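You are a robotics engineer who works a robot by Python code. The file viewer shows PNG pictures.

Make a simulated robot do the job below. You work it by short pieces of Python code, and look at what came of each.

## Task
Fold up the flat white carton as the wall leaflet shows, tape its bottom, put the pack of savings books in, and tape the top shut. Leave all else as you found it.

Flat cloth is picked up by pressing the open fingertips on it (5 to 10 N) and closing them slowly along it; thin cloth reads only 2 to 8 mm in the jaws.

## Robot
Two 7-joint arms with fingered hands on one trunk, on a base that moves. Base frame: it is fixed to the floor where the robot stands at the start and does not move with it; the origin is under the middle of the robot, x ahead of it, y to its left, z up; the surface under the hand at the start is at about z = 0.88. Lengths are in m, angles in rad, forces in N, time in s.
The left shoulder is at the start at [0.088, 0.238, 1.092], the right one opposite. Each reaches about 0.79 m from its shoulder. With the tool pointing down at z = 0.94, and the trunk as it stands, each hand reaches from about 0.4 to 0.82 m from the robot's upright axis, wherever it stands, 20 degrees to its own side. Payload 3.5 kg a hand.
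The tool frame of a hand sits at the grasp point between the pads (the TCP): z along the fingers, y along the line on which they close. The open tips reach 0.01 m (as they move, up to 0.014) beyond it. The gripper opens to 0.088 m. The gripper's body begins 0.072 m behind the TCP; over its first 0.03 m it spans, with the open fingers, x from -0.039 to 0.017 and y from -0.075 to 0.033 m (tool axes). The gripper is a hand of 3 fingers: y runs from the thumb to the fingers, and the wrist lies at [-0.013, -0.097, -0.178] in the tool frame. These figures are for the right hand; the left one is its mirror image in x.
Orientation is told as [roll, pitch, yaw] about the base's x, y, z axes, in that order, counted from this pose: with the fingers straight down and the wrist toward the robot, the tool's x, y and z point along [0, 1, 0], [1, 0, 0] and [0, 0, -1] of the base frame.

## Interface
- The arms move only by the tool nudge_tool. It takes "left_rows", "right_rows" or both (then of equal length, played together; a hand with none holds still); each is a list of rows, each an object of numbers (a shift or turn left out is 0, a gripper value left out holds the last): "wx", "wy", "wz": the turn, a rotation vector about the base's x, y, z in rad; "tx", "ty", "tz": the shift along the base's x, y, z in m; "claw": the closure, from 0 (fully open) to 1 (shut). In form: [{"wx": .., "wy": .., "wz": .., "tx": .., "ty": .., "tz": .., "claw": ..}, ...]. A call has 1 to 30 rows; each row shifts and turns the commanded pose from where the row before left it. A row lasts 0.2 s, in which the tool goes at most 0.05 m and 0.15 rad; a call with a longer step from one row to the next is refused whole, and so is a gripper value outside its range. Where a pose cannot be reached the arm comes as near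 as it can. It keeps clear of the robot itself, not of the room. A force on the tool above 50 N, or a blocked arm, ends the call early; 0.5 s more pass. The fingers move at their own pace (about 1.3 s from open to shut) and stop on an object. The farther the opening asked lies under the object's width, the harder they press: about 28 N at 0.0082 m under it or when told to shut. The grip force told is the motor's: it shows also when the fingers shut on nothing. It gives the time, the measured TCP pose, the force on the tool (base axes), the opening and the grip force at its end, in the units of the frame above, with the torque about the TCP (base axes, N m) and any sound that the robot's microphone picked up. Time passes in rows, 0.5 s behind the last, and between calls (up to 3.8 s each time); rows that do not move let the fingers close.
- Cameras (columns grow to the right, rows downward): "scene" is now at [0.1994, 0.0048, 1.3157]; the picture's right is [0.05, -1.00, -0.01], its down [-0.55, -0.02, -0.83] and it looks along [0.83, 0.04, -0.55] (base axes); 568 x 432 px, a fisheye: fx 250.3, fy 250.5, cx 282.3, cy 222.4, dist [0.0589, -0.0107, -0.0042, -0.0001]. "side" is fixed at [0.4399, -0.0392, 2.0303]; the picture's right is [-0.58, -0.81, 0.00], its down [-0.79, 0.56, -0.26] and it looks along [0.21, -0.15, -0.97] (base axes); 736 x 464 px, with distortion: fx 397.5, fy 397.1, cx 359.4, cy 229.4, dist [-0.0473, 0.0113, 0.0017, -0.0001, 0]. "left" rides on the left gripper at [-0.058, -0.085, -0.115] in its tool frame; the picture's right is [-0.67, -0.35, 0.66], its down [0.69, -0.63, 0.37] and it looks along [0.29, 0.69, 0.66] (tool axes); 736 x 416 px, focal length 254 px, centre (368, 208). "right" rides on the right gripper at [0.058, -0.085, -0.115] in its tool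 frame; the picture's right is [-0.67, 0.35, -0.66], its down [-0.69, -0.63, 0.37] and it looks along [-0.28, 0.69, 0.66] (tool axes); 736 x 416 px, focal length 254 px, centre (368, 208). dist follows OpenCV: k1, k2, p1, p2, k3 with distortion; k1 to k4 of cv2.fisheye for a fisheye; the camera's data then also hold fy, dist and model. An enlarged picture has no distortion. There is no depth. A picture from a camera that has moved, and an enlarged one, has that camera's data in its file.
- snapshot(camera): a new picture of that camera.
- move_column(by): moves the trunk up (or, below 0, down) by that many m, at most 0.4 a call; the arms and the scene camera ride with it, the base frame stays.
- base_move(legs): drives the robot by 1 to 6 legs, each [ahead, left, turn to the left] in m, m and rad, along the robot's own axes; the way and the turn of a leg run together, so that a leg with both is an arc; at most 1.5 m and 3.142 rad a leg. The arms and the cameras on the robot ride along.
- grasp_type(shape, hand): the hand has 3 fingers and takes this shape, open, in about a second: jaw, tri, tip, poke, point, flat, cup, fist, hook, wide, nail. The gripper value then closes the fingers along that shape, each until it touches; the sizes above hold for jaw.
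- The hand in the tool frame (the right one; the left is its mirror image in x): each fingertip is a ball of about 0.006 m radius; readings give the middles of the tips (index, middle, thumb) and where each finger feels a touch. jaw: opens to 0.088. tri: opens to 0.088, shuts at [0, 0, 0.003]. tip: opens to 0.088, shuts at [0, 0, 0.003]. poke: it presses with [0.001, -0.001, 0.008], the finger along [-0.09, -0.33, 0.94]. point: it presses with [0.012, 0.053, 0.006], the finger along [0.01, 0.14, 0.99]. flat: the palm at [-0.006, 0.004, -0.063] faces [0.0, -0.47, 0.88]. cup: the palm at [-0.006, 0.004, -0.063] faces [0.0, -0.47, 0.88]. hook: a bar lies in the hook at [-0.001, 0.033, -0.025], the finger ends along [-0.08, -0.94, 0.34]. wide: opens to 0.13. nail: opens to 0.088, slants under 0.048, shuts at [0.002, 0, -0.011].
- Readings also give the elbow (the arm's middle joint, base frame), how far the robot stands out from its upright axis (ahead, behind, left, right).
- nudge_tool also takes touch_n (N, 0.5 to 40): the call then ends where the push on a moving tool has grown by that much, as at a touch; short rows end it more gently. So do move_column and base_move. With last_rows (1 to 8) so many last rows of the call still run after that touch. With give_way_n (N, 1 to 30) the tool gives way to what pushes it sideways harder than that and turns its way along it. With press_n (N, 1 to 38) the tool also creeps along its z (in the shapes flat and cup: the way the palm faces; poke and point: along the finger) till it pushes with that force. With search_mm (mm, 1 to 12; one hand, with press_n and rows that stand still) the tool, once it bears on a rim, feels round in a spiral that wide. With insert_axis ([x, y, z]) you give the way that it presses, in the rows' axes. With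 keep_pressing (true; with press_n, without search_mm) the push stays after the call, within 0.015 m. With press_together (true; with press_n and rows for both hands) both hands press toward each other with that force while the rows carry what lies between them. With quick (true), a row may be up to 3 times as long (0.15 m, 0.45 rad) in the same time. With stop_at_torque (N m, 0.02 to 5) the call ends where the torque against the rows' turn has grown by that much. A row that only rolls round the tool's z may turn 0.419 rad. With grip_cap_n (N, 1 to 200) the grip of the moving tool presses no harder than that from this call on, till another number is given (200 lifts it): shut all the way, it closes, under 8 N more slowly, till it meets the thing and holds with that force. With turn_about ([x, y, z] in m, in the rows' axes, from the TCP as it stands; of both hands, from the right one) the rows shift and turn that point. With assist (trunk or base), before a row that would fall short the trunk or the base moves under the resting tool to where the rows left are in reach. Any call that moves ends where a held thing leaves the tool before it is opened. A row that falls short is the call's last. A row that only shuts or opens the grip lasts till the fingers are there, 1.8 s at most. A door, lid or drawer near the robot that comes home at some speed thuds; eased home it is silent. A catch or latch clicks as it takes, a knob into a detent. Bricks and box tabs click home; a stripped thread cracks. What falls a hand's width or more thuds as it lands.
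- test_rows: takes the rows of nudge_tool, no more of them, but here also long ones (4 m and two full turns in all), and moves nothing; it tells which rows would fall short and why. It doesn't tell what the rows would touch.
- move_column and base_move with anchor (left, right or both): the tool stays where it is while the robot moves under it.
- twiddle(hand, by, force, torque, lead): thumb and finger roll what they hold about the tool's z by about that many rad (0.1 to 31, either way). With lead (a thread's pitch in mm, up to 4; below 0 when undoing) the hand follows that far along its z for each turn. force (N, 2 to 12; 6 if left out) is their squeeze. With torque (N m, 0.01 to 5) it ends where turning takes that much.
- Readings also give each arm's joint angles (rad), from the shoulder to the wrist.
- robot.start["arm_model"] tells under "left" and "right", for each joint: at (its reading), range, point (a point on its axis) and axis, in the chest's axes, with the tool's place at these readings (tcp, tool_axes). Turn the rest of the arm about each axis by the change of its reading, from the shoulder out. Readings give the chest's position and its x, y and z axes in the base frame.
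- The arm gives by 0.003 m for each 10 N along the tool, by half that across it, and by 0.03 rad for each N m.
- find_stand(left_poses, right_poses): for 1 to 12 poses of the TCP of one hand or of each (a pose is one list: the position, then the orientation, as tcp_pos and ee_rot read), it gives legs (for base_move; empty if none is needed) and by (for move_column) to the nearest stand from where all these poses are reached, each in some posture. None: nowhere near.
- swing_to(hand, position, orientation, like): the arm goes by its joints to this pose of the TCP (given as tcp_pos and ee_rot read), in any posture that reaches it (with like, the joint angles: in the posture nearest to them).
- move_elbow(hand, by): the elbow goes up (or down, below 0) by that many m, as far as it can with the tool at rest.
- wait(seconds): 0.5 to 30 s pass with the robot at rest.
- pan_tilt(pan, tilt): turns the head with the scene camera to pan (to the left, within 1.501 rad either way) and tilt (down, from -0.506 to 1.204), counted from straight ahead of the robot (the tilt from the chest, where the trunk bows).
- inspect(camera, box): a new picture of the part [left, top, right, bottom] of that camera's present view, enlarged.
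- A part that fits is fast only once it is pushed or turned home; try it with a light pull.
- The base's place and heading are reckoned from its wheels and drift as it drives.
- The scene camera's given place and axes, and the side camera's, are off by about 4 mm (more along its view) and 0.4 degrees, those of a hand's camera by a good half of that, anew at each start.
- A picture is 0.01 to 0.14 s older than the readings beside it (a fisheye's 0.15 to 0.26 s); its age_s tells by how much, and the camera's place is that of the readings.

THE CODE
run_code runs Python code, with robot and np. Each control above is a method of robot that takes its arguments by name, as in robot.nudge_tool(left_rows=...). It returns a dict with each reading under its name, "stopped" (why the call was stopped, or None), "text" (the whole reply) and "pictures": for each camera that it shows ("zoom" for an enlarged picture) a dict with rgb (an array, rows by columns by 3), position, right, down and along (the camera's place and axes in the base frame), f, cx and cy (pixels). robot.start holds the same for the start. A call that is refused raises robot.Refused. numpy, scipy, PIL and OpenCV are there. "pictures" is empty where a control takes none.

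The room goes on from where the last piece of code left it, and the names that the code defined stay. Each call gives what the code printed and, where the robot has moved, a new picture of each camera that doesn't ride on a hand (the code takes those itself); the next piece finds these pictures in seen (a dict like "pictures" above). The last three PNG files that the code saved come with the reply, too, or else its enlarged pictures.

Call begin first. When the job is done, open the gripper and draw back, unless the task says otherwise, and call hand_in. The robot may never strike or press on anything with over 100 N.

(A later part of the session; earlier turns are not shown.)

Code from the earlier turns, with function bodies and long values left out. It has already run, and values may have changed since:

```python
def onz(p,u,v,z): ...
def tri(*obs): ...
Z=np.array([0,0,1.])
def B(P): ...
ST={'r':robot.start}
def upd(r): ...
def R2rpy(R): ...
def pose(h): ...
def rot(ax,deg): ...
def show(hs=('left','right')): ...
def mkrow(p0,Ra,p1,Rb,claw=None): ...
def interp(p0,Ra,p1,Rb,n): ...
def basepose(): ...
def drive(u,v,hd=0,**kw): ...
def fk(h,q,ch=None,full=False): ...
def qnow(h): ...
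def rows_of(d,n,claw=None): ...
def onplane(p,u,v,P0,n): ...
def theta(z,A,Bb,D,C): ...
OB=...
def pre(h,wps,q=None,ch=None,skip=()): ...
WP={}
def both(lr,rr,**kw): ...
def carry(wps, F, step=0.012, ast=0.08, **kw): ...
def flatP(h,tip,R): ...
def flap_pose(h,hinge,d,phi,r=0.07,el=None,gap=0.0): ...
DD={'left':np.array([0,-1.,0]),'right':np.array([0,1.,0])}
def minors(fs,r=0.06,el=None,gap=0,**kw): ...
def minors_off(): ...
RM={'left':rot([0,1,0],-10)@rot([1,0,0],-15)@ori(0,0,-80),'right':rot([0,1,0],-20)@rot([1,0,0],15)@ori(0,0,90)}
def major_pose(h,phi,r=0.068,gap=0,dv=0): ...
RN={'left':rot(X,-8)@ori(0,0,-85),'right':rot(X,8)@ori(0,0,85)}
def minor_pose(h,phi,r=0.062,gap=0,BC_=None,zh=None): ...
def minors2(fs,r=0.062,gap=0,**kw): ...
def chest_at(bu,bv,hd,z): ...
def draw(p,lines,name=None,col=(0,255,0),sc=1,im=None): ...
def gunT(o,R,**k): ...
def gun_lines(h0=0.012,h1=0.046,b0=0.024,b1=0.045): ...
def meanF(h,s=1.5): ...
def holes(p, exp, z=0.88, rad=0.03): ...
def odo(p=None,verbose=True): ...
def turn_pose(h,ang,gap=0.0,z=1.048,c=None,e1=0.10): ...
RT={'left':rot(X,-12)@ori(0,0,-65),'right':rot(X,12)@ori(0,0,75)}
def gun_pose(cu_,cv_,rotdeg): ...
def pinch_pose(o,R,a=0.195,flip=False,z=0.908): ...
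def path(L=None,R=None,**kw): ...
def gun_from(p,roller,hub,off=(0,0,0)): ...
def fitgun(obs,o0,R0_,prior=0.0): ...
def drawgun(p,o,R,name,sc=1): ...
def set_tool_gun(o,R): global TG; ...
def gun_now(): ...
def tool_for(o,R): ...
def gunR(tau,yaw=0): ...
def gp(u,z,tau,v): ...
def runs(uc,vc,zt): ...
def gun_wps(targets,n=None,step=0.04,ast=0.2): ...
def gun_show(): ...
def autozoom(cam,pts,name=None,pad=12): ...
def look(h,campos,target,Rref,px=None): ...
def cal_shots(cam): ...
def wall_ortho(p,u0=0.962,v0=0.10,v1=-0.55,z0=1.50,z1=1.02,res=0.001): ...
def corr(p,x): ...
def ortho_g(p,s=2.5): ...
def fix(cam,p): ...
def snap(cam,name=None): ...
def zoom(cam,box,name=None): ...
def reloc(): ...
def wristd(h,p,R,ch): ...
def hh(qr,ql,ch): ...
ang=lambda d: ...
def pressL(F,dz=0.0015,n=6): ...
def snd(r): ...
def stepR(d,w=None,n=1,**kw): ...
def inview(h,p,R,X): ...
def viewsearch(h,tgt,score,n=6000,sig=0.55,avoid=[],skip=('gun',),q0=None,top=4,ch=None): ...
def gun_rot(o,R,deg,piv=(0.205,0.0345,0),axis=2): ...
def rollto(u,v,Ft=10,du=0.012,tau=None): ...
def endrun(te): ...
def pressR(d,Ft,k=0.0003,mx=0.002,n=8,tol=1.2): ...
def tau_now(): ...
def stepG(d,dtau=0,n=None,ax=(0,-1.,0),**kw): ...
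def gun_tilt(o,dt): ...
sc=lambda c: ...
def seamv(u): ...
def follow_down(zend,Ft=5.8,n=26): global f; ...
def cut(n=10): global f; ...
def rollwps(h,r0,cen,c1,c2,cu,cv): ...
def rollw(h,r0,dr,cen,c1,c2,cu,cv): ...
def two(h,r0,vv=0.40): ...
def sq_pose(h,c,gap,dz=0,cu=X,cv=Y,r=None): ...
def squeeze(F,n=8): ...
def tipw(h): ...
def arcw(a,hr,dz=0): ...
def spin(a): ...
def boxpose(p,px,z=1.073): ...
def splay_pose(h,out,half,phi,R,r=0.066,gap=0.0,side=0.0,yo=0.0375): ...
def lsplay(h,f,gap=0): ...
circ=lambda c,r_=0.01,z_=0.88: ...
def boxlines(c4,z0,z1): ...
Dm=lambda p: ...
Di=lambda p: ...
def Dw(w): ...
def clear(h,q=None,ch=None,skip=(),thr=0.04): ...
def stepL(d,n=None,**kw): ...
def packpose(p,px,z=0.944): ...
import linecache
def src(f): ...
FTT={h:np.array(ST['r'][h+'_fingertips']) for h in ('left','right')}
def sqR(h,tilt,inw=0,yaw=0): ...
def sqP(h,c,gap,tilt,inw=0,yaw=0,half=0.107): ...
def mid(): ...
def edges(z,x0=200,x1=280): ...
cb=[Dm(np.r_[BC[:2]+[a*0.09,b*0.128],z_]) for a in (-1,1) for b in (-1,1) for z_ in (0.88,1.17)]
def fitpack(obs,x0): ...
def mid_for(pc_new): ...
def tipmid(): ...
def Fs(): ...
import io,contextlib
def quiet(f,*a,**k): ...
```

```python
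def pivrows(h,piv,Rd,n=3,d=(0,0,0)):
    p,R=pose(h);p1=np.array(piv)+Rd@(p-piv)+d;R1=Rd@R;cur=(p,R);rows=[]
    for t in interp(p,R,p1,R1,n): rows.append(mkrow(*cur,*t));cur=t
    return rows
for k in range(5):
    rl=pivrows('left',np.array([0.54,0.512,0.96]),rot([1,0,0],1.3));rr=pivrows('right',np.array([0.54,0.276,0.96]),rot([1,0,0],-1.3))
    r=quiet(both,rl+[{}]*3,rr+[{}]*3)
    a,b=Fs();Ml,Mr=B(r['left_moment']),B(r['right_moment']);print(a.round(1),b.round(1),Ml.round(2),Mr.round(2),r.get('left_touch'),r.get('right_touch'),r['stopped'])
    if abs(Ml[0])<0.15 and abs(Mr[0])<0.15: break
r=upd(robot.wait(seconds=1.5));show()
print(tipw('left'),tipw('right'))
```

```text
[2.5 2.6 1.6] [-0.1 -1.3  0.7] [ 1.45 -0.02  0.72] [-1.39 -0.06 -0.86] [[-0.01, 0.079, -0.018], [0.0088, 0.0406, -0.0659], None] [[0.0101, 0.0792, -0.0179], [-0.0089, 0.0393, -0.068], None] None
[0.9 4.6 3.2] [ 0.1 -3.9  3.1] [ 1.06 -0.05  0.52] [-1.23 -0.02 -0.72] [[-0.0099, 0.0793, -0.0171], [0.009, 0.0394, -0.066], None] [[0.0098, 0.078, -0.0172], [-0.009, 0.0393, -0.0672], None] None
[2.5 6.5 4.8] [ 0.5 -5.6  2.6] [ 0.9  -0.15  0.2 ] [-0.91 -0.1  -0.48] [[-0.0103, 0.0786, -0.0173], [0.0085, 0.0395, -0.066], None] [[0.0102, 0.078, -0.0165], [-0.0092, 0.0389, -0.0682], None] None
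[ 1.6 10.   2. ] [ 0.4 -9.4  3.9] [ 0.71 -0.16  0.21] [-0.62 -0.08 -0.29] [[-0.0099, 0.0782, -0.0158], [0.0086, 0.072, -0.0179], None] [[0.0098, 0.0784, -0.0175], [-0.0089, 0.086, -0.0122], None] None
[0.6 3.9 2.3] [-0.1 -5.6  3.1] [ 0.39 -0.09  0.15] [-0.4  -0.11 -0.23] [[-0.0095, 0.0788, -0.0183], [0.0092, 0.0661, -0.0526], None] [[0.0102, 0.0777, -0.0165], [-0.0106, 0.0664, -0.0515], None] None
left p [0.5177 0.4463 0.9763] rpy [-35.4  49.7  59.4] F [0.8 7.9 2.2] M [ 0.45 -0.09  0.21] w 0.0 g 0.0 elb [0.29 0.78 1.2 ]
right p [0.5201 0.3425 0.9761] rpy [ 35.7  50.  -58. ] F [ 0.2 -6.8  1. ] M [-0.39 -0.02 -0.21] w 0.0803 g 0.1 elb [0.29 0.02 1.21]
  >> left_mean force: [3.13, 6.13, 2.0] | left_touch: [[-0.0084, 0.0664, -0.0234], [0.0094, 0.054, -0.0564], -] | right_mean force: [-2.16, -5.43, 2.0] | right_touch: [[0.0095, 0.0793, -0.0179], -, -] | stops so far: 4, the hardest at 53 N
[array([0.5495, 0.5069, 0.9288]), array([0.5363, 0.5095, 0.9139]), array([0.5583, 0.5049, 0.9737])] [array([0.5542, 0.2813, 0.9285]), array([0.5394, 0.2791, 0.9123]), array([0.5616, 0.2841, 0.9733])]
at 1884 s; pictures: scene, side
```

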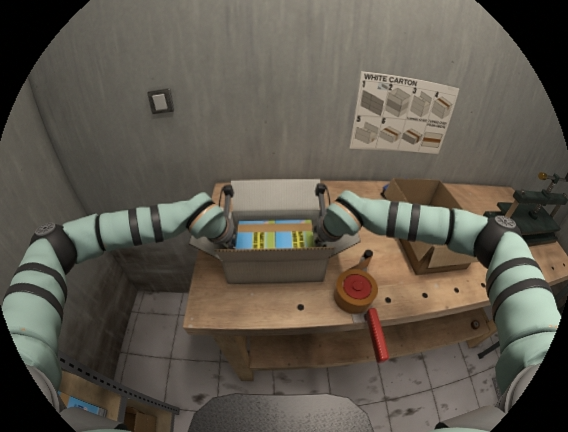

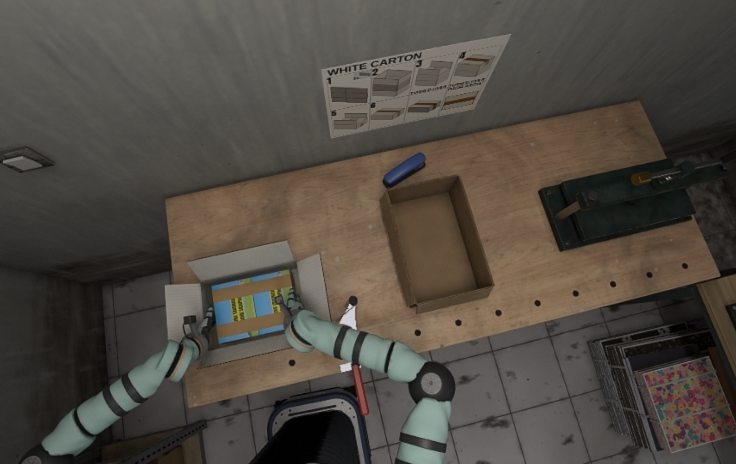

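```python
r=quiet(both,rows_of([0,0.0015,0],2)+[{}]*6,rows_of([0,-0.0015,0],2)+[{}]*6)
def rep(r):
    a,b=Fs();Ml,Mr=B(r['left_moment']),B(r['right_moment']);print(tipmid().round(4),a.round(1),b.round(1),Ml.round(2),Mr.round(2),r.get('left_touch'),r.get('right_touch'),r['stopped']);return a,b
rep(r)
for k in range(6):
    r=quiet(both,rows_of([0,0,0.008],4),rows_of([0,0,0.008],4));a,b=rep(r)
    if (a+b)[2]<-8: break
zc=autozoom('scene',cb,'a.png',pad=14)
pl=snap('left','b.png');pr=snap('right','c.png')
```

```text
[0.5446 0.3943 0.9215] [0.8 3.3 1.1] [-0.6 -4.1  0.8] [ 0.2  -0.01  0.15] [-0.27 -0.06 -0.18] [[-0.0102, 0.0789, -0.0163], None, None] [[0.0105, 0.0776, -0.0163], [-0.0089, 0.0564, -0.0574], None] None
[0.5452 0.394  0.928 ] [ 0.   2.5 -0.9] [ 0.4 -2.6 -1.1] [0.09 0.07 0.1 ] [-0.09  0.06 -0.1 ] [[-0.009, 0.078, -0.0172], None, None] [[0.0092, 0.0778, -0.0174], [-0.0092, 0.0588, -0.0561], None] None
[0.545  0.3943 0.9353] [-0.8  3.6 -2.4] [-0.5 -2.3 -1.7] [0.14 0.03 0.2 ] [-0.06  0.08 -0.14] [[-0.0089, 0.0658, -0.0234], [0.0086, 0.052, -0.0579], None] [[0.0098, 0.0789, -0.0171], None, None] None
[0.5439 0.3943 0.9445] [-0.3  1.9 -0.8] [-0.6 -3.4 -1.7] [0.11 0.04 0.09] [-0.09  0.03 -0.09] [[-0.0114, 0.0781, -0.0186], [0.0088, 0.0873, -0.0126], None] [[0.0096, 0.0787, -0.0175], [-0.009, 0.0741, -0.0188], None] None
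[0.545  0.395  0.9526] [-0.1  0.5  0.2] [-0.2 -0.6  0.7] [ 0.02 -0.    0.03] [-0.09 -0.04 -0.07] [[-0.0087, 0.0832, -0.0158], [0.0088, 0.0872, -0.0119], None] [[0.009, 0.0832, -0.015], [-0.0088, 0.0875, -0.0117], None] None
[0.5442 0.3944 0.9602] [ 0.2  0.9 -0.2] [ 0.2 -0.9 -0.3] [0.01 0.03 0.  ] [-0.03 -0.01  0.01] [None, [0.0093, 0.0872, -0.0127], None] [None, [-0.0081, 0.086, -0.0131], None] None
[0.5456 0.3937 0.9684] [-0.9  1.   0.9] [-0.4 -0.8  0.9] [ 0.04 -0.01  0.  ] [-0.06  0.01  0.  ] None [None, [-0.0101, 0.0903, -0.0094], None] None
at 1894 s; pictures: scene, side, a.png, b.png, c.png
```

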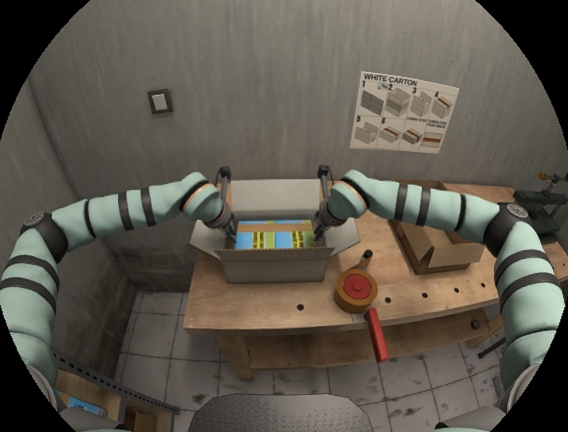

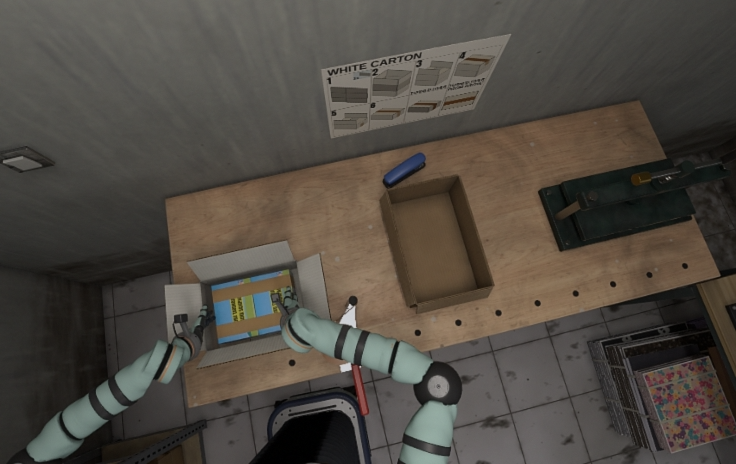

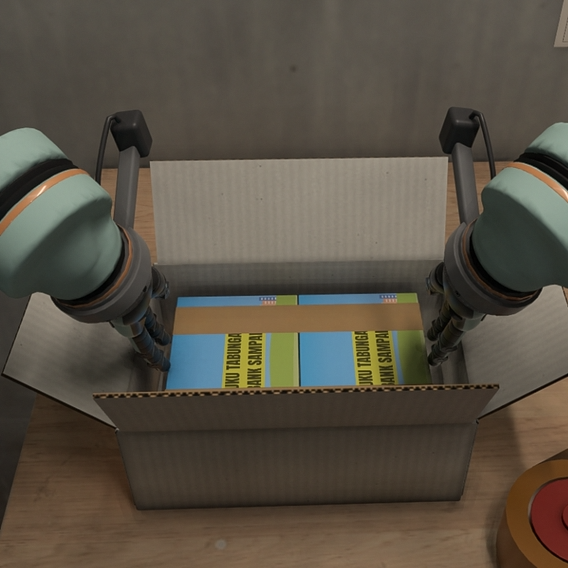

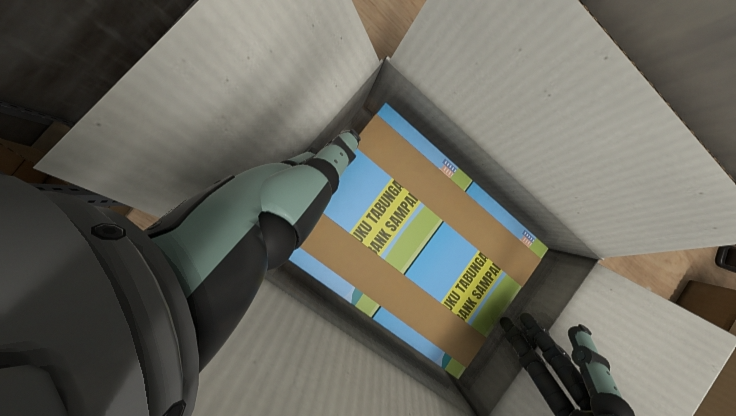

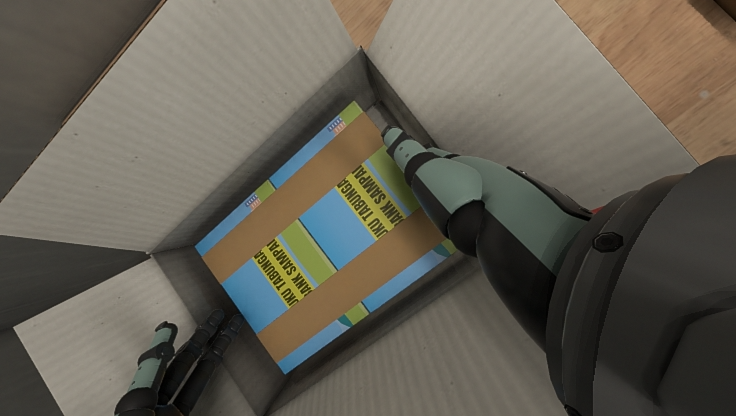

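```python
r=both(rows_of([0,0,0.18],8),rows_of([0,0,0.18],8))
del OB['pack']
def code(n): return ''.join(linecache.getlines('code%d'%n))
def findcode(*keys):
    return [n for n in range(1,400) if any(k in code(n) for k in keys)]
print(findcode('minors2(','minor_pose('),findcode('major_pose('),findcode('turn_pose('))
print({h:np.degrees(R2rpy(RN[h])).round(1) for h in RN},{h:np.degrees(R2rpy(RM[h])).round(1) for h in RM},{h:np.degrees(R2rpy(RT[h])).round(1) for h in RT},DD)
zc=autozoom('scene',cb,'a.png',pad=24)
```

```text
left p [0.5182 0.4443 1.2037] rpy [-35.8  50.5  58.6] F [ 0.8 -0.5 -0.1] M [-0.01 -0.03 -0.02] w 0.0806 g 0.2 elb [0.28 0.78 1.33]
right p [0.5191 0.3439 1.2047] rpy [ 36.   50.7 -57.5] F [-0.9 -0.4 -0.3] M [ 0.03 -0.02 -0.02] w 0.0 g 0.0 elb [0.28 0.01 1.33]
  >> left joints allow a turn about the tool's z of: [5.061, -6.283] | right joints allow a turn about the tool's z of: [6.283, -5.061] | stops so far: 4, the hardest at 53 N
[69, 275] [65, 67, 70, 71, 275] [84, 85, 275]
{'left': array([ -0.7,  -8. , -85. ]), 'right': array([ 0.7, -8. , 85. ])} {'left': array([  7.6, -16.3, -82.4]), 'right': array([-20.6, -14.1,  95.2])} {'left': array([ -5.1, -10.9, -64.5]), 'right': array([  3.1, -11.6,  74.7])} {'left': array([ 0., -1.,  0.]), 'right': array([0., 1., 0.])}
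at 1897 s; pictures: scene, side, a.png
```

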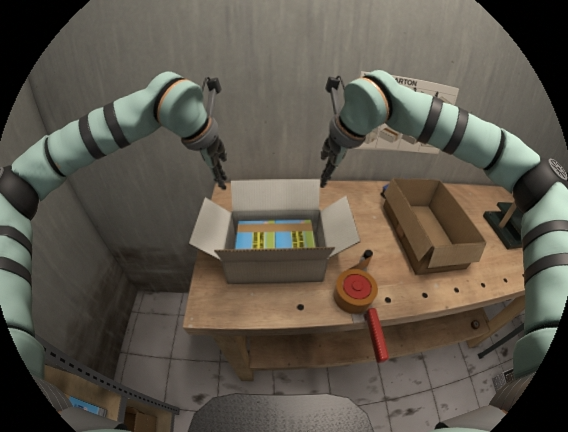

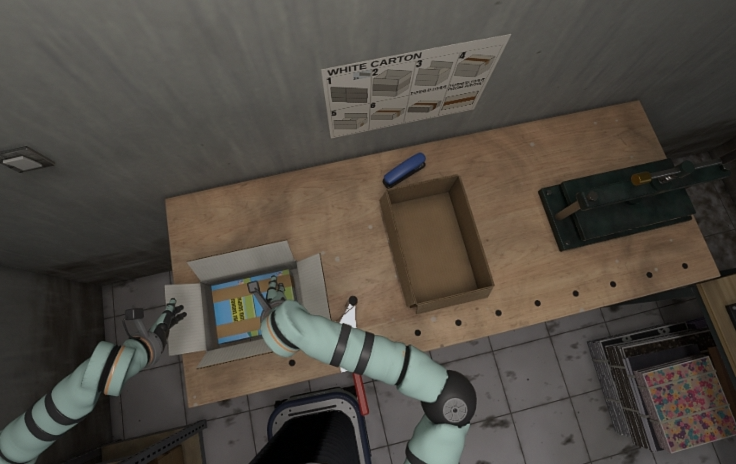

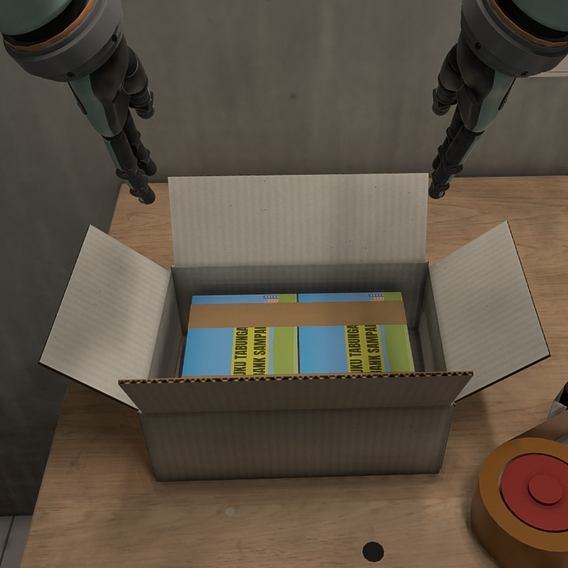

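```python
print([B(onz(zc,*uv,z_)).round(4) for uv,z_ in (((158,480),0.881),((440,473),0.881),((139,411),0.982),((455,403),0.982),((173,267),0.982),((428,262),0.982))])
BC=np.array([0.545,0.393,0]);ZH=0.982
for nm,uv,uu in (('L near',(39,362),0.459),('L far',(90,226),0.632),('R near',(550,356),0.459),('R far',(507,221),0.632)):
    q=onplane(zc,*uv,[uu,0,0],np.array([1.,0,0]));print(nm,q,np.degrees(np.arctan2(abs(q[1]-BC[1])-0.128,q[2]-ZH)).round(1),np.hypot(abs(q[1]-BC[1])-0.128,q[2]-ZH).round(4))
def fm_pose(h,phi,r=0.064,gap=0,lean=None):
    d=DD[h];hinge=BC-d*0.128+Z*ZH;f=np.radians(phi);al=d*np.sin(f)+Z*np.cos(f);n=-d*np.cos(f)+Z*np.sin(f)
    lean=np.interp(phi,[-50,0,60,110],[38,22,15,12]) if lean is None else lean
    R=sqR(h,15,lean);return hinge+al*r+n*(0.008+gap)-R@FTT[h][1]+[-0.004,0,0],R
OB['white']=([0.45,0.26,0.88],[0.64,0.53,0.986])
for h,s in (('left',1),('right',-1)):
    p,R=fm_pose(h,-50,gap=0.012)
    WP[h]=[(p+[0,s*0.06,0.13],R),(p+[0,s*0.05,0.02],R),(p,R)]+[fm_pose(h,f) for f in np.linspace(-50,110,17)]
    print(h,[ (w[0]+w[1]@FTT[h][1]).round(3) for w in WP[h][:4]])
    q=pre(h,WP[h][:2]);print(fk(h,q,None,True)[2][3]);pre(h,WP[h])
path(L=WP['left'],R=WP['right'],step=0.1,ast=0.4,test=True);
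```

```text
[array([0.4519, 0.5224, 0.881 ]), array([0.4539, 0.2617, 0.881 ]), array([0.4531, 0.5236, 0.982 ]), array([0.4563, 0.2614, 0.982 ]), array([0.6338, 0.5173, 0.982 ]), array([0.6373, 0.2592, 0.982 ])]
L near [0.459  0.5925 1.0375] 52.1 0.0905
L far [0.632  0.5885 1.0361] 51.3 0.0865
R near [0.459  0.1931 1.0362] 53.0 0.09
R far [0.632  0.1899 1.0375] 53.5 0.0934
left [array([0.541, 0.643, 1.138]), array([0.541, 0.633, 1.028]), array([0.541, 0.583, 1.008]), array([0.541, 0.575, 1.017])]
left err 0.000 margin 0.80 q [ 0.92  1.16 -0.82  1.23 -1.06  1.45 -2.16] {'shelf': (0.02, 7)}
[0.2127 0.8619 1.1958]
left err 0.000 margin 0.80 q [ 1.27  0.88 -1.23  1.56 -1.69  0.95 -1.07] {'shelf': (0.02, 7)}
right [array([0.541, 0.143, 1.138]), array([0.541, 0.153, 1.028]), array([0.541, 0.203, 1.008]), array([0.541, 0.211, 1.017])]
right err 0.000 margin 0.83 q [ 1.    1.09 -0.89  1.18 -1.06  1.46 -2.17] {}
[ 0.2132 -0.0735  1.1968]
right err 0.000 margin 0.83 q [ 1.32  0.81 -1.28  1.5  -1.64  0.93 -1.1 ] {}
every row is in reach
left fingertips at the last pose, as now bent (base frame): [[0.69, 0.213, 0.983], [0.674, 0.217, 0.969], [0.706, 0.216, 1.024]]
right fingertips at the last pose, as now bent (base frame): [[0.639, 0.087, 0.98], [0.627, 0.099, 0.969], [0.649, 0.073, 1.023]]
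at 1897 s; pictures: scene, side
```

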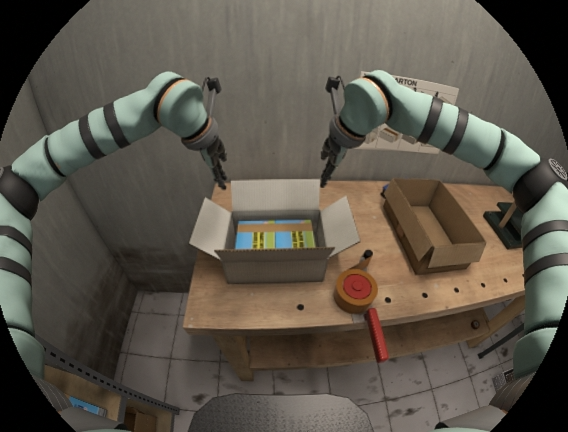

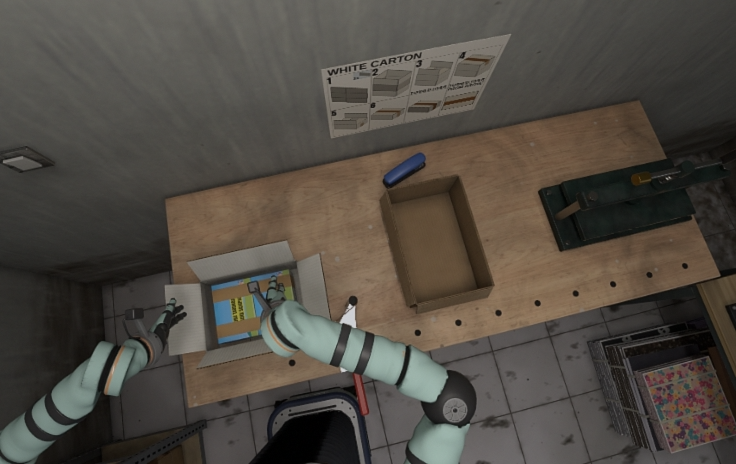

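```python
drive(0.04,0.375,basepose()[2]);reloc()
zc=autozoom('scene',cb,'a.png',pad=30)
print(Dm([0.552,0.392,0]))
for h,s in (('left',1),('right',-1)):
    p,R=fm_pose(h,-55,gap=0.012)
    WP[h]=[(p+[0,s*0.05,0.14],R),(p+[0,s*0.045,0.025],R),(p,R)]+[fm_pose(h,f) for f in np.linspace(-55,110,17)]
    q=pre(h,WP[h][:2]);print(fk(h,q,None,True)[2][3]);pre(h,WP[h])
```

```text
base [ 0.0382  0.3766 -0.023 ] None
reloc [0, 2, 3, 4] shift at work place [-0.0044 -0.0009] deg 0.05 max res 0.8 mm
[0.5475 0.3911 0.    ]
left err 0.000 margin 0.74 q [ 0.73  1.36 -0.76  1.53 -0.92  1.32 -2.13] {'shelf': (0.004, 7)}
[0.2187 0.8837 1.212 ]
left err 0.000 margin 0.61 q [ 1.22  1.04 -1.24  1.88 -1.8   0.88 -0.85] {'shelf': (0.004, 7)}
right err 0.000 margin 0.79 q [ 0.83  1.26 -0.82  1.57 -0.97  1.23 -2.01] {}
[ 0.2261 -0.1258  1.2013]
right err 0.000 margin 0.66 q [ 1.33  0.89 -1.34  1.8  -1.82  0.84 -0.76] {}
at 1898 s; pictures: scene, side, a.png
```

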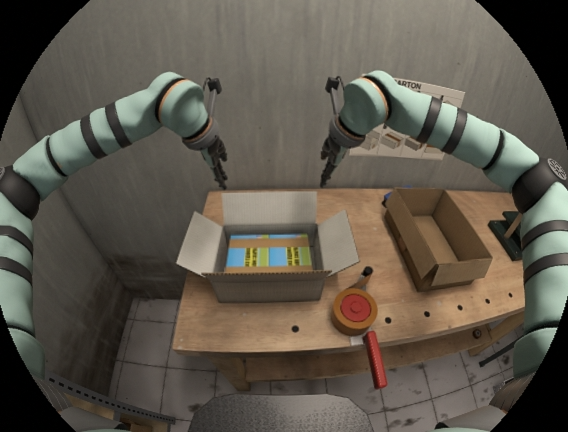

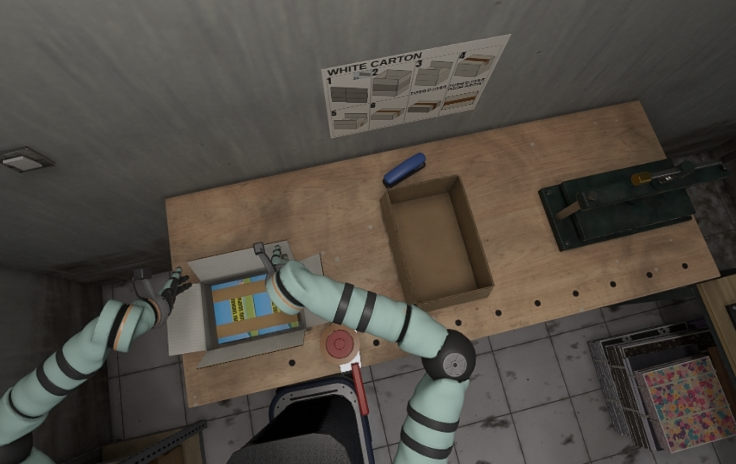

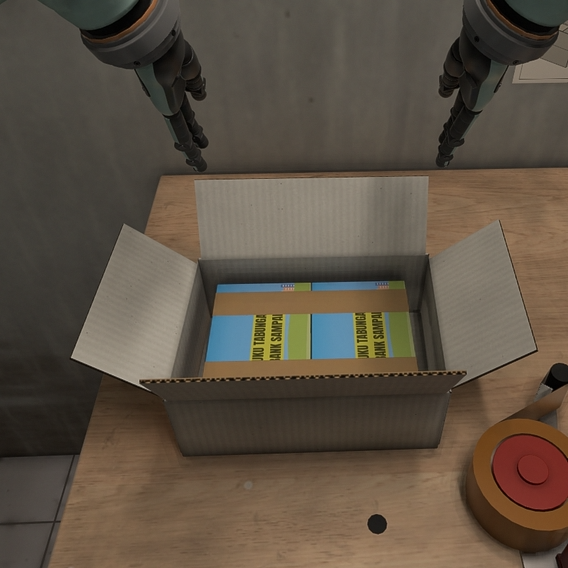

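```python
BC=np.array([0.5475,0.391,0])
def fm_pose(h,phi,r=0.064,gap=0,lean=None):
    d=DD[h];hinge=BC-d*0.128+Z*ZH;f=np.radians(phi);al=d*np.sin(f)+Z*np.cos(f);n=-d*np.cos(f)+Z*np.sin(f)
    lean=np.interp(phi,[-50,0,60,110],[22,18,14,12]) if lean is None else lean
    R=sqR(h,15,lean);return hinge+al*r+n*(0.008+gap)-R@FTT[h][1]+[-0.004,0,0],R
r=upd(robot.move_elbow(hand='left',by=-0.13));show(['left']);print(qnow('left'))
for h,s in (('left',1),('right',-1)):
    p,R=fm_pose(h,-55,gap=0.014)
    WP[h]=[(p+[0,s*0.04,0.14],R),(p+[0,s*0.035,0.03],R),(p+[0,s*0.012,0],R)]+[fm_pose(h,f,gap=np.interp(f,[-55,-20],[0.012,0])) for f in np.linspace(-55,110,17)]
    print([ (w[0]+w[1]@FTT[h][1]).round(3) for w in WP[h][:5]])
    q=pre(h,WP[h][:2]);print(fk(h,q,None,True)[2][3]);pre(h,WP[h])
```

```text
left p [0.5769 0.4283 1.2046] rpy [-35.8  50.5  58.6] F [-0.4  0.6 -0.1] M [ 0.02  0.02 -0.03] w 0.0806 g 0.0 elb [0.37 0.72 1.2 ]
  >> stops so far: 4, the hardest at 53 N
[ 1.229  0.667 -0.497  1.693 -2.677  2.155 -1.389]
[array([0.544, 0.624, 1.141]), array([0.544, 0.619, 1.031]), array([0.544, 0.596, 1.001]), array([0.544, 0.583, 1.002]), array([0.544, 0.576, 1.016])]
left err 0.000 margin 0.34 q [ 0.58  0.97 -0.14  1.69 -1.93  1.73 -1.71] {}
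[0.2339 0.8408 1.1163]
left err 0.000 margin 0.34 q [ 0.87  0.8  -0.72  1.82 -2.19  1.36 -1.08] {}
[array([0.544, 0.158, 1.141]), array([0.544, 0.163, 1.031]), array([0.544, 0.186, 1.001]), array([0.544, 0.199, 1.002]), array([0.544, 0.206, 1.016])]
right err 0.000 margin 0.79 q [ 1.04  1.3  -0.98  1.72 -1.24  1.09 -1.61] {}
[ 0.2379 -0.1189  1.2397]
right err 0.000 margin 0.69 q [ 1.31  0.88 -1.31  1.76 -1.81  0.87 -0.81] {}
at 1900 s; pictures: scene, side
```

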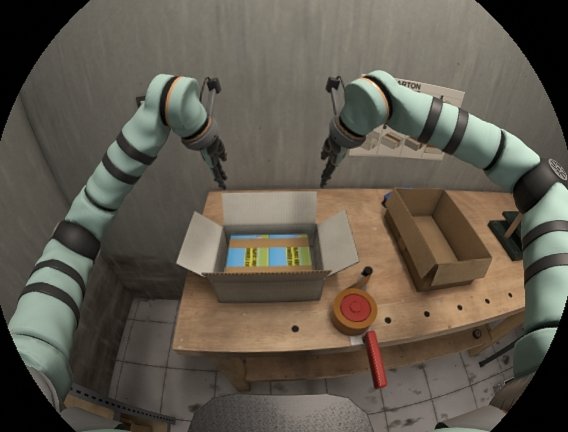

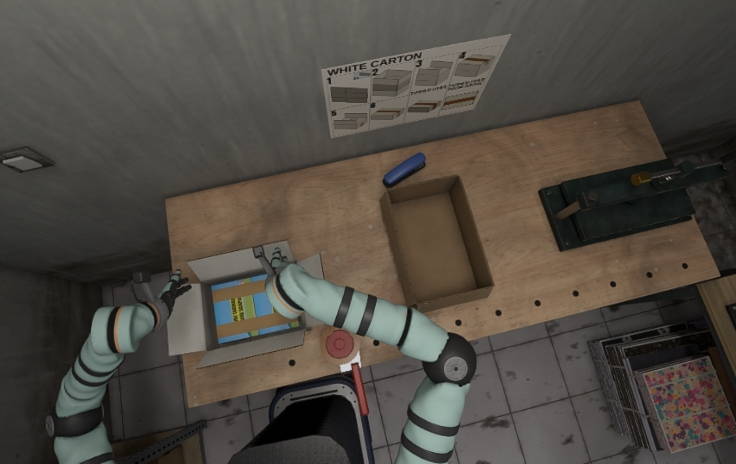

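```python
p0=[(pose(h)[0]*0.5+WP[h][0][0]*0.5,WP[h][0][1]) for h in ('left','right')]
path(L=[p0[0]],R=[p0[1]],quiet=True);print(B(ST['r']['left_elbow']),clear('left',thr=0.08))
path(L=WP['left'][:1],R=WP['right'][:1],quiet=True);print(B(ST['r']['left_elbow']),clear('left',thr=0.08))
if clear('left',thr=0.03)=={}:
    r=path(L=WP['left'][1:3],R=WP['right'][1:3],step=0.015,touch_n=3);print(clear('left',thr=0.08))
    z0=autozoom('scene',cb,'b.png',pad=45)
    if not r['stopped']:
        r=path(L=WP['left'][3:12],R=WP['right'][3:12],step=0.008,touch_n=5)
zc=autozoom('scene',cb,'a.png',pad=30)
```

```text
[0.3119 0.78   1.1425] {}
[0.274  0.8315 1.1522] {}
left p [0.5292 0.5685 1.09  ] rpy [-68.5  73.9  22.2] F [-0.1 -0.3 -0.1] M [ 0.01 -0.01  0.01] w 0.0806 g 0.1 elb [0.24 0.81 1.07]
right p [0.5306 0.2119 1.0874] rpy [ 69.8  74.  -21.1] F [1.  0.2 0.2] M [0.01 0.01 0.  ] w 0.0 g 0.0 elb [ 0.24 -0.11  1.21]
  >> left joints allow a turn about the tool's z of: [1.396, -5.76] | right joints allow a turn about the tool's z of: [5.76, -1.396] | stops so far: 4, the hardest at 53 N
{}
left p [0.5306 0.4653 1.1243] rpy [-52.3  70.7  39.4] F [ 0.2  2.9 -0.6] M [0.28 0.02 0.06] w 0.0806 g 0.0 elb [0.29 0.76 1.09]
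right p [0.5308 0.3188 1.1244] rpy [ 51.3  70.9 -40.1] F [-0.4 -2.9  0.1] M [-0.26  0.02 -0.01] w 0.0807 g 0.1 elb [ 0.3  -0.06  1.24]
  >> left_touch: [-, [0.0089, 0.09, -0.012], -] | right_touch: [-, [-0.0089, 0.091, -0.0142], -] | left joints allow a turn about the tool's z of: [1.745, -3.491] | right joints allow a turn about the tool's z of: [4.538, -4.887] | stops so far: 4, the hardest at 53 N
at 1915 s; pictures: scene, side, b.png, a.png
```

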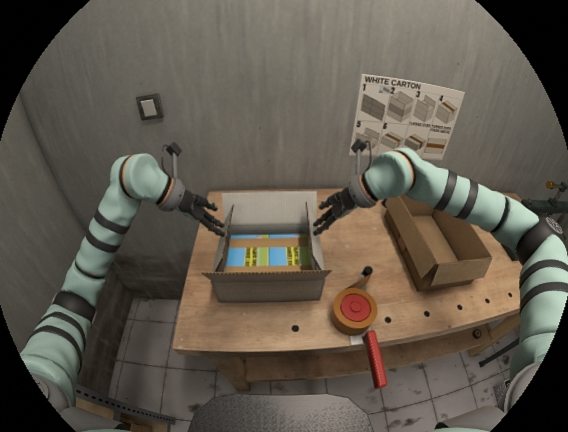

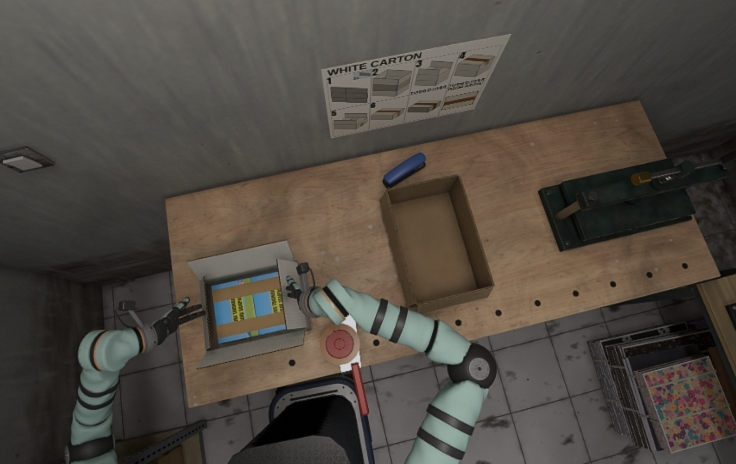

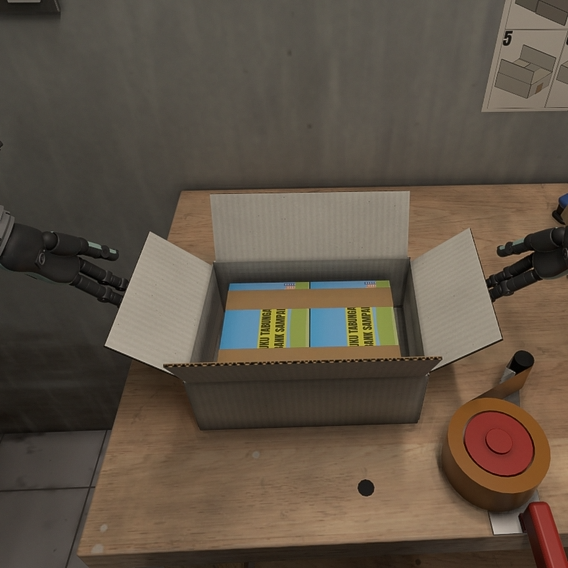

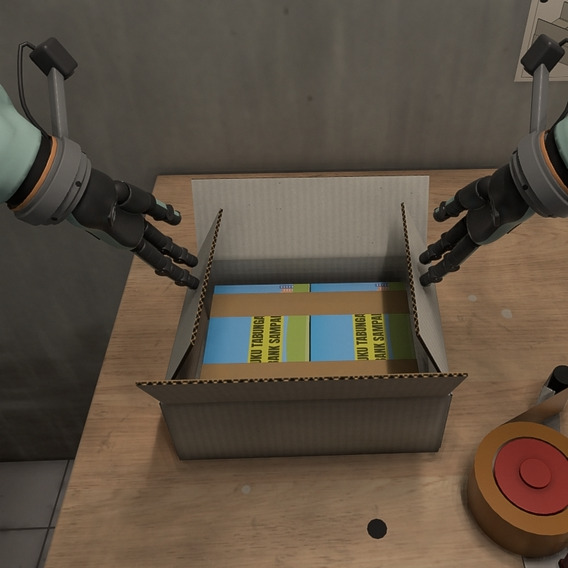

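```python
fs=np.linspace(35,100,9)
r=path(L=[fm_pose('left',f) for f in fs],R=[fm_pose('right',f) for f in fs],step=0.008,touch_n=8)
if not r['stopped']:
    for f in (105,109,112,115,118):
        r=path(L=[fm_pose('left',f)],R=[fm_pose('right',f)],step=0.002,touch_n=6,quiet=True);a,b=Fs();print(f,a.round(1),b.round(1),tipw('left')[1].round(3),tipw('right')[1].round(3))
        if r['stopped'] or max(a[2],b[2])>9: break
zc=autozoom('scene',cb,'a.png',pad=30)
pl=snap('left','b.png')
```

```text
left p [0.5308 0.413  1.0608] rpy [-45.4  68.5  46.5] F [ 0.1 -0.8  1.9] M [ 0.09 -0.01  0.  ] w 0.0806 g 0.1 elb [0.29 0.73 1.06]
right p [0.5317 0.3692 1.0613] rpy [ 45.7  68.4 -46.1] F [0.1 0.7 1.6] M [-0.08 -0.08  0.03] w 0.0002 g 0.1 elb [ 0.33 -0.02  1.22]
  >> left_touch: [-, [0.0128, 0.0936, -0.014], -] | right_touch: [-, [-0.0117, 0.0951, -0.0146], -] | left joints allow a turn about the tool's z of: [1.571, -3.491] | right joints allow a turn about the tool's z of: [6.283, -4.712] | stops so far: 4, the hardest at 53 N
105 [ 0.9 -2.1  2.2] [0.9 1.  3.8] [0.542 0.455 0.973] [0.543 0.328 0.975]
109 [-1.5 -0.2  7.3] [-0.4  0.   7.9] [0.542 0.461 0.972] [0.543 0.324 0.972]
STOPPED stopped in row 3 (left hand): the force on the tool changed by as much as was asked; the commanded pose now lies on the row's line, as far along as the tool got
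112 [-1.2 -1.1  4.1] [0.5 0.6 5.5] [0.544 0.459 0.971] [0.543 0.326 0.972]
at 1923 s; pictures: scene, side, a.png, b.png
```

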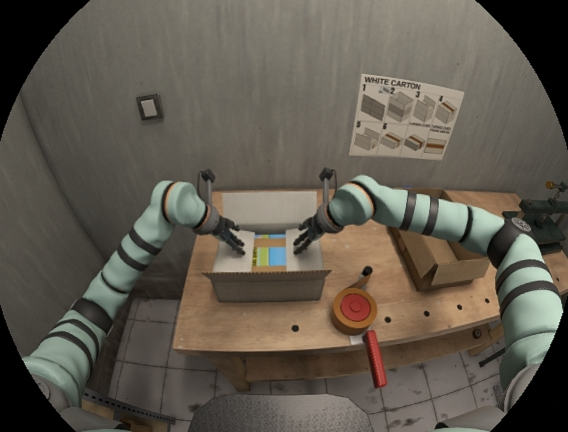

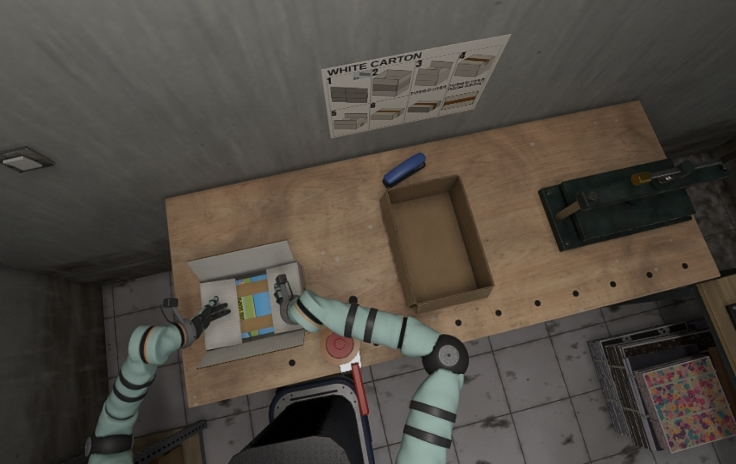

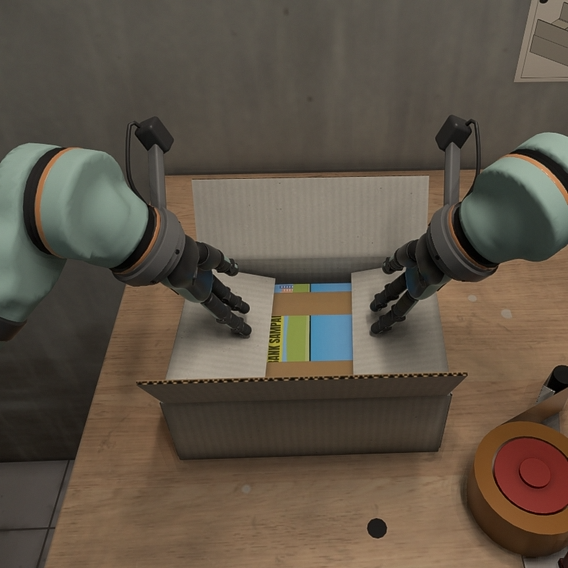

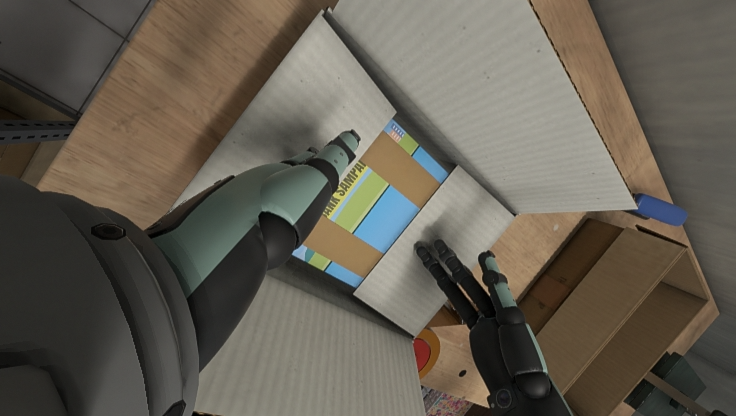

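```python
for k in range(3):
    r=upd(robot.wait(seconds=30));print([l for l in r['text'].split('\n') if 'mean' in l])
fs=np.linspace(104,60,8)
for f in fs:
    r=path(L=[fm_pose('left',f)],R=[fm_pose('right',f)],step=0.004,quiet=True);a,b=Fs();print(round(f),a.round(1),b.round(1),r.get('left_touch'),r.get('right_touch'))
r=both(rows_of([0,0.01,0.05],3),rows_of([0,-0.01,0.05],3))
upd(robot.wait(seconds=4))
zc=autozoom('scene',cb,'a.png',pad=10)
pl=snap('left','b.png');pr=snap('right','c.png')
```

```text
['left_mean force: [-0.54, -0.08, 3.5]', 'right_mean force: [0.42, 1.98, 8.61]']
['left_mean force: [-0.43, -0.23, 3.4]', 'right_mean force: [0.41, 1.34, 9.19]']
['left_mean force: [-0.54, -0.44, 3.83]', 'right_mean force: [0.4, 1.19, 8.75]']
104 [ 0.3 -1.   2.4] [-1.3  2.6  9.1] [None, [0.0128, 0.097, -0.0185], None] [None, [-0.0143, 0.0975, -0.0188], None]
98 [0.  0.2 0.9] [ 0.4 -0.3  1.6] [None, [0.0126, 0.0957, -0.0166], None] [None, [-0.0112, 0.099, -0.0197], None]
91 [ 0.4 -0.   0.7] [ 0.2 -0.7  0.8] [None, [0.0131, 0.0959, -0.0155], None] [None, [-0.0136, 0.0929, -0.0139], None]
85 [ 0.4  0.1 -0.7] [-0.1 -0.3  0.8] None None
79 [-0.3  0.4  0.8] [-0.5  0.4 -0.3] None None
73 [ 0.6  0.5 -0.7] [-0.5  0.3  0.3] None None
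66 [ 0.4  0.7 -0.1] [ 0.  -0.1 -0.1] None None
60 [-0.6 -0.2  0.3] [ 0.5 -0.3  0.8] None None
left p [0.531  0.4403 1.1555] rpy [-47.4  69.4  44.8] F [ 0.6  0.7 -0.7] M [-0.01 -0.03 -0.01] w 0.0806 g 0.0 elb [0.32 0.75 1.12]
right p [0.5312 0.3393 1.1531] rpy [ 48.3  69.5 -43.4] F [0.  0.  0.6] M [0.01 0.02 0.  ] w 0.0002 g 0.0 elb [ 0.32 -0.05  1.26]
  >> left joints allow a turn about the tool's z of: [1.745, -3.491] | right joints allow a turn about the tool's z of: [6.283, -4.887] | stops so far: 4, the hardest at 53 N
at 2025 s; pictures: scene, side, a.png, b.png, c.png
```

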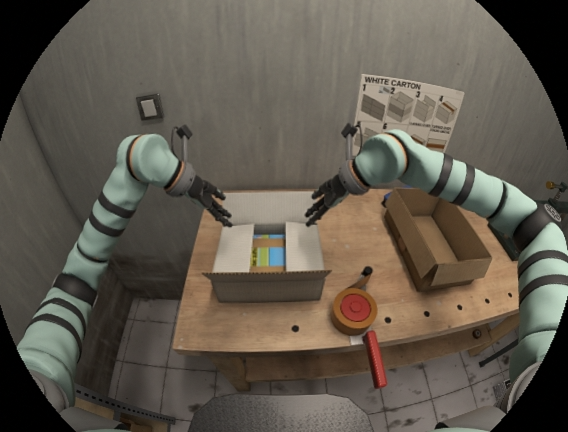

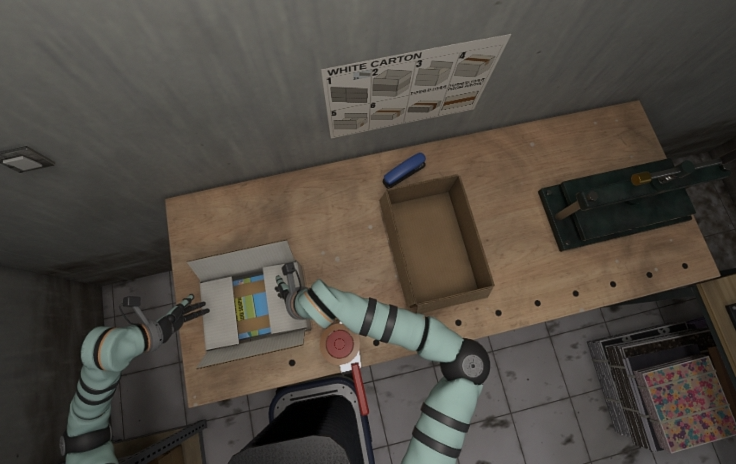

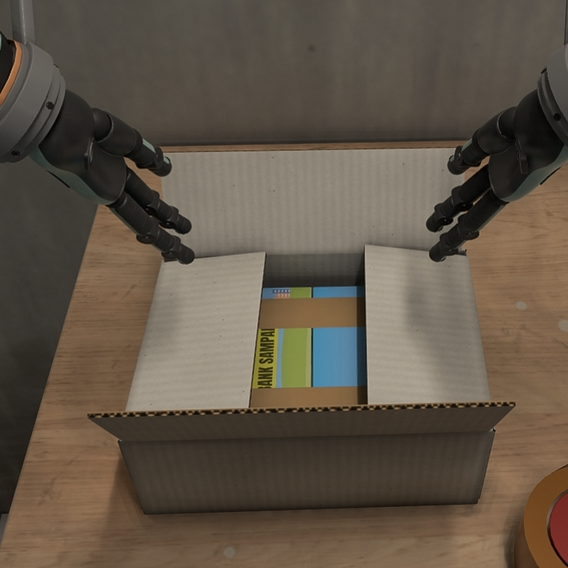

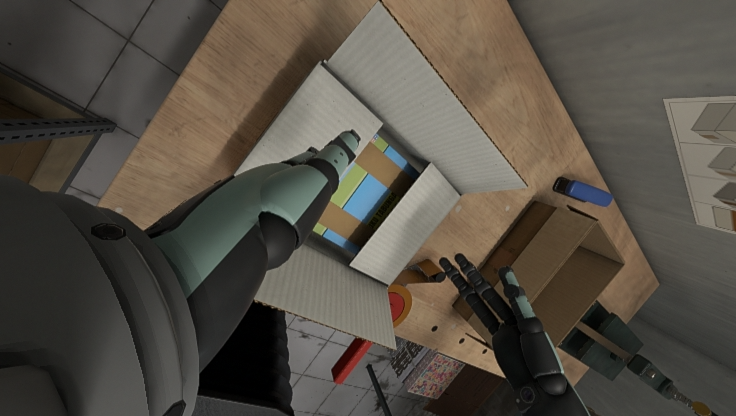

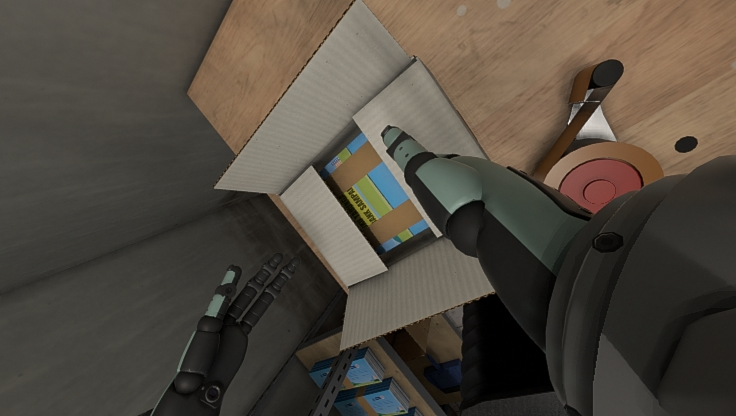

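```python
def T(*o):
    x,e=tri(*o);return B(x).round(4),e
print('L tip far',T((zc,266,253),(pl,383,123),(pr,311,166)))
print('R tip far',T((zc,365,245),(pl,430,162),(pr,353,118)))
print('R hinge far',T((zc,466,251),(pl,462,195),(pr,414,58)))
print('L hinge far',T((pl,321,63),(pr,277,195)))
print('far long L',T((pl,381,2),(pr,215,189)),'far long R',T((pl,527,187),(pr,360,0)))
print('near long R',T((zc,515,403),(pl,395,348)),'near long L',T((zc,87,414),(pr,339,349)))
print('bottom',B(onz(zc,145,513,0.881)),B(onz(zc,477,503,0.881)))
```

```text
L tip far (array([0.6294, 0.4316, 0.9906]), [0.0011, 0.0017, 0.0013])
R tip far (array([0.6363, 0.3468, 0.9905]), [0.0004, 0.001, 0.0011])
R hinge far (array([0.6383, 0.2588, 0.9807]), [0.0007, 0.0003, 0.0007])
L hinge far (array([0.6343, 0.5203, 0.9793]), [0.0004, 0.0004])
far long L (array([0.6719, 0.5152, 1.0651]), [0.0026, 0.0026]) far long R (array([0.6757, 0.2634, 1.0644]), [0.0018, 0.0018])
near long R (array([0.4198, 0.2655, 1.0632]), [0.0001, 0.0001]) near long L (array([0.4175, 0.5201, 1.0622]), [0.0004, 0.0004])
bottom [0.4515 0.5228 0.881 ] [0.4542 0.2627 0.881 ]
at 2025 s; pictures: none, as the robot has not moved
```

```python
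BC=np.array([0.5445,0.391,0]);ZL=0.984
def fM_pose(h,side,phi,r=0.066,gap=0,dv=0.05,tilt=None,lean=12):
    d=np.array([-side*1.,0,0]);hinge=BC-d*0.090+Z*ZL   # side=+1 far, -1 near
    f=np.radians(phi);al=d*np.sin(f)+Z*np.cos(f);n=-d*np.cos(f)+Z*np.sin(f)
    if tilt is None: tilt=np.interp(phi,[-25,20,90],[-12,-5,5]) if side>0 else np.interp(phi,[-25,20,90],[28,22,12])
    R=sqR(h,tilt,lean);t=FTT[h][:2]@R.T
    p=hinge+n*(0.008+gap-(t@n).min())+al*(r-(t@al).max());p[1]=BC[1]+(dv if h=='left' else -dv)-t[:,1].mean()
    return p,R
for sl in (1,-1):
    print('left side',sl)
    for h,sd in (('left',sl),('right',-sl)):
        p,R=fM_pose(h,sd,-27,gap=0.012)
        W_=[(pose(h)[0]+[0,0,0.04],pose(h)[1]),(p+[sd*0.02,0,0.07],R),(p,R)]+[fM_pose(h,sd,f) for f in np.linspace(-25,90,10)]
        print([(w[0]+w[1]@FTT[h][1]).round(3) for w in W_[:4]])
        pre(h,W_)
```

```text
left side 1
[array([0.544, 0.477, 1.113]), array([0.696, 0.44 , 1.092]), array([0.676, 0.44 , 1.022]), array([0.664, 0.44 , 1.029])]
left err 0.074 margin 0.43 q [ 1.63  0.91 -1.69  1.54 -1.09  0.82 -1.19] {}
[array([0.544, 0.302, 1.111]), array([0.374, 0.342, 1.086]), array([0.394, 0.342, 1.016]), array([0.407, 0.342, 1.023])]
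right err 0.026 margin 0.04 q [ 1.01  0.73 -0.84  1.89 -2.2   1.38 -0.87] {}
left side -1
[array([0.544, 0.477, 1.113]), array([0.374, 0.44 , 1.087]), array([0.394, 0.44 , 1.017]), array([0.407, 0.44 , 1.024])]
left err 0.043 margin 0.04 q [ 0.82  0.73 -0.6   1.95 -2.32  1.58 -1.02] {}
[array([0.544, 0.302, 1.111]), array([0.696, 0.342, 1.091]), array([0.676, 0.342, 1.021]), array([0.664, 0.342, 1.028])]
right err 0.093 margin 0.04 q [ 1.62  0.11 -2.31  0.07 -0.43  1.74 -2.09] {}
at 2025 s; pictures: none, as the robot has not moved
```

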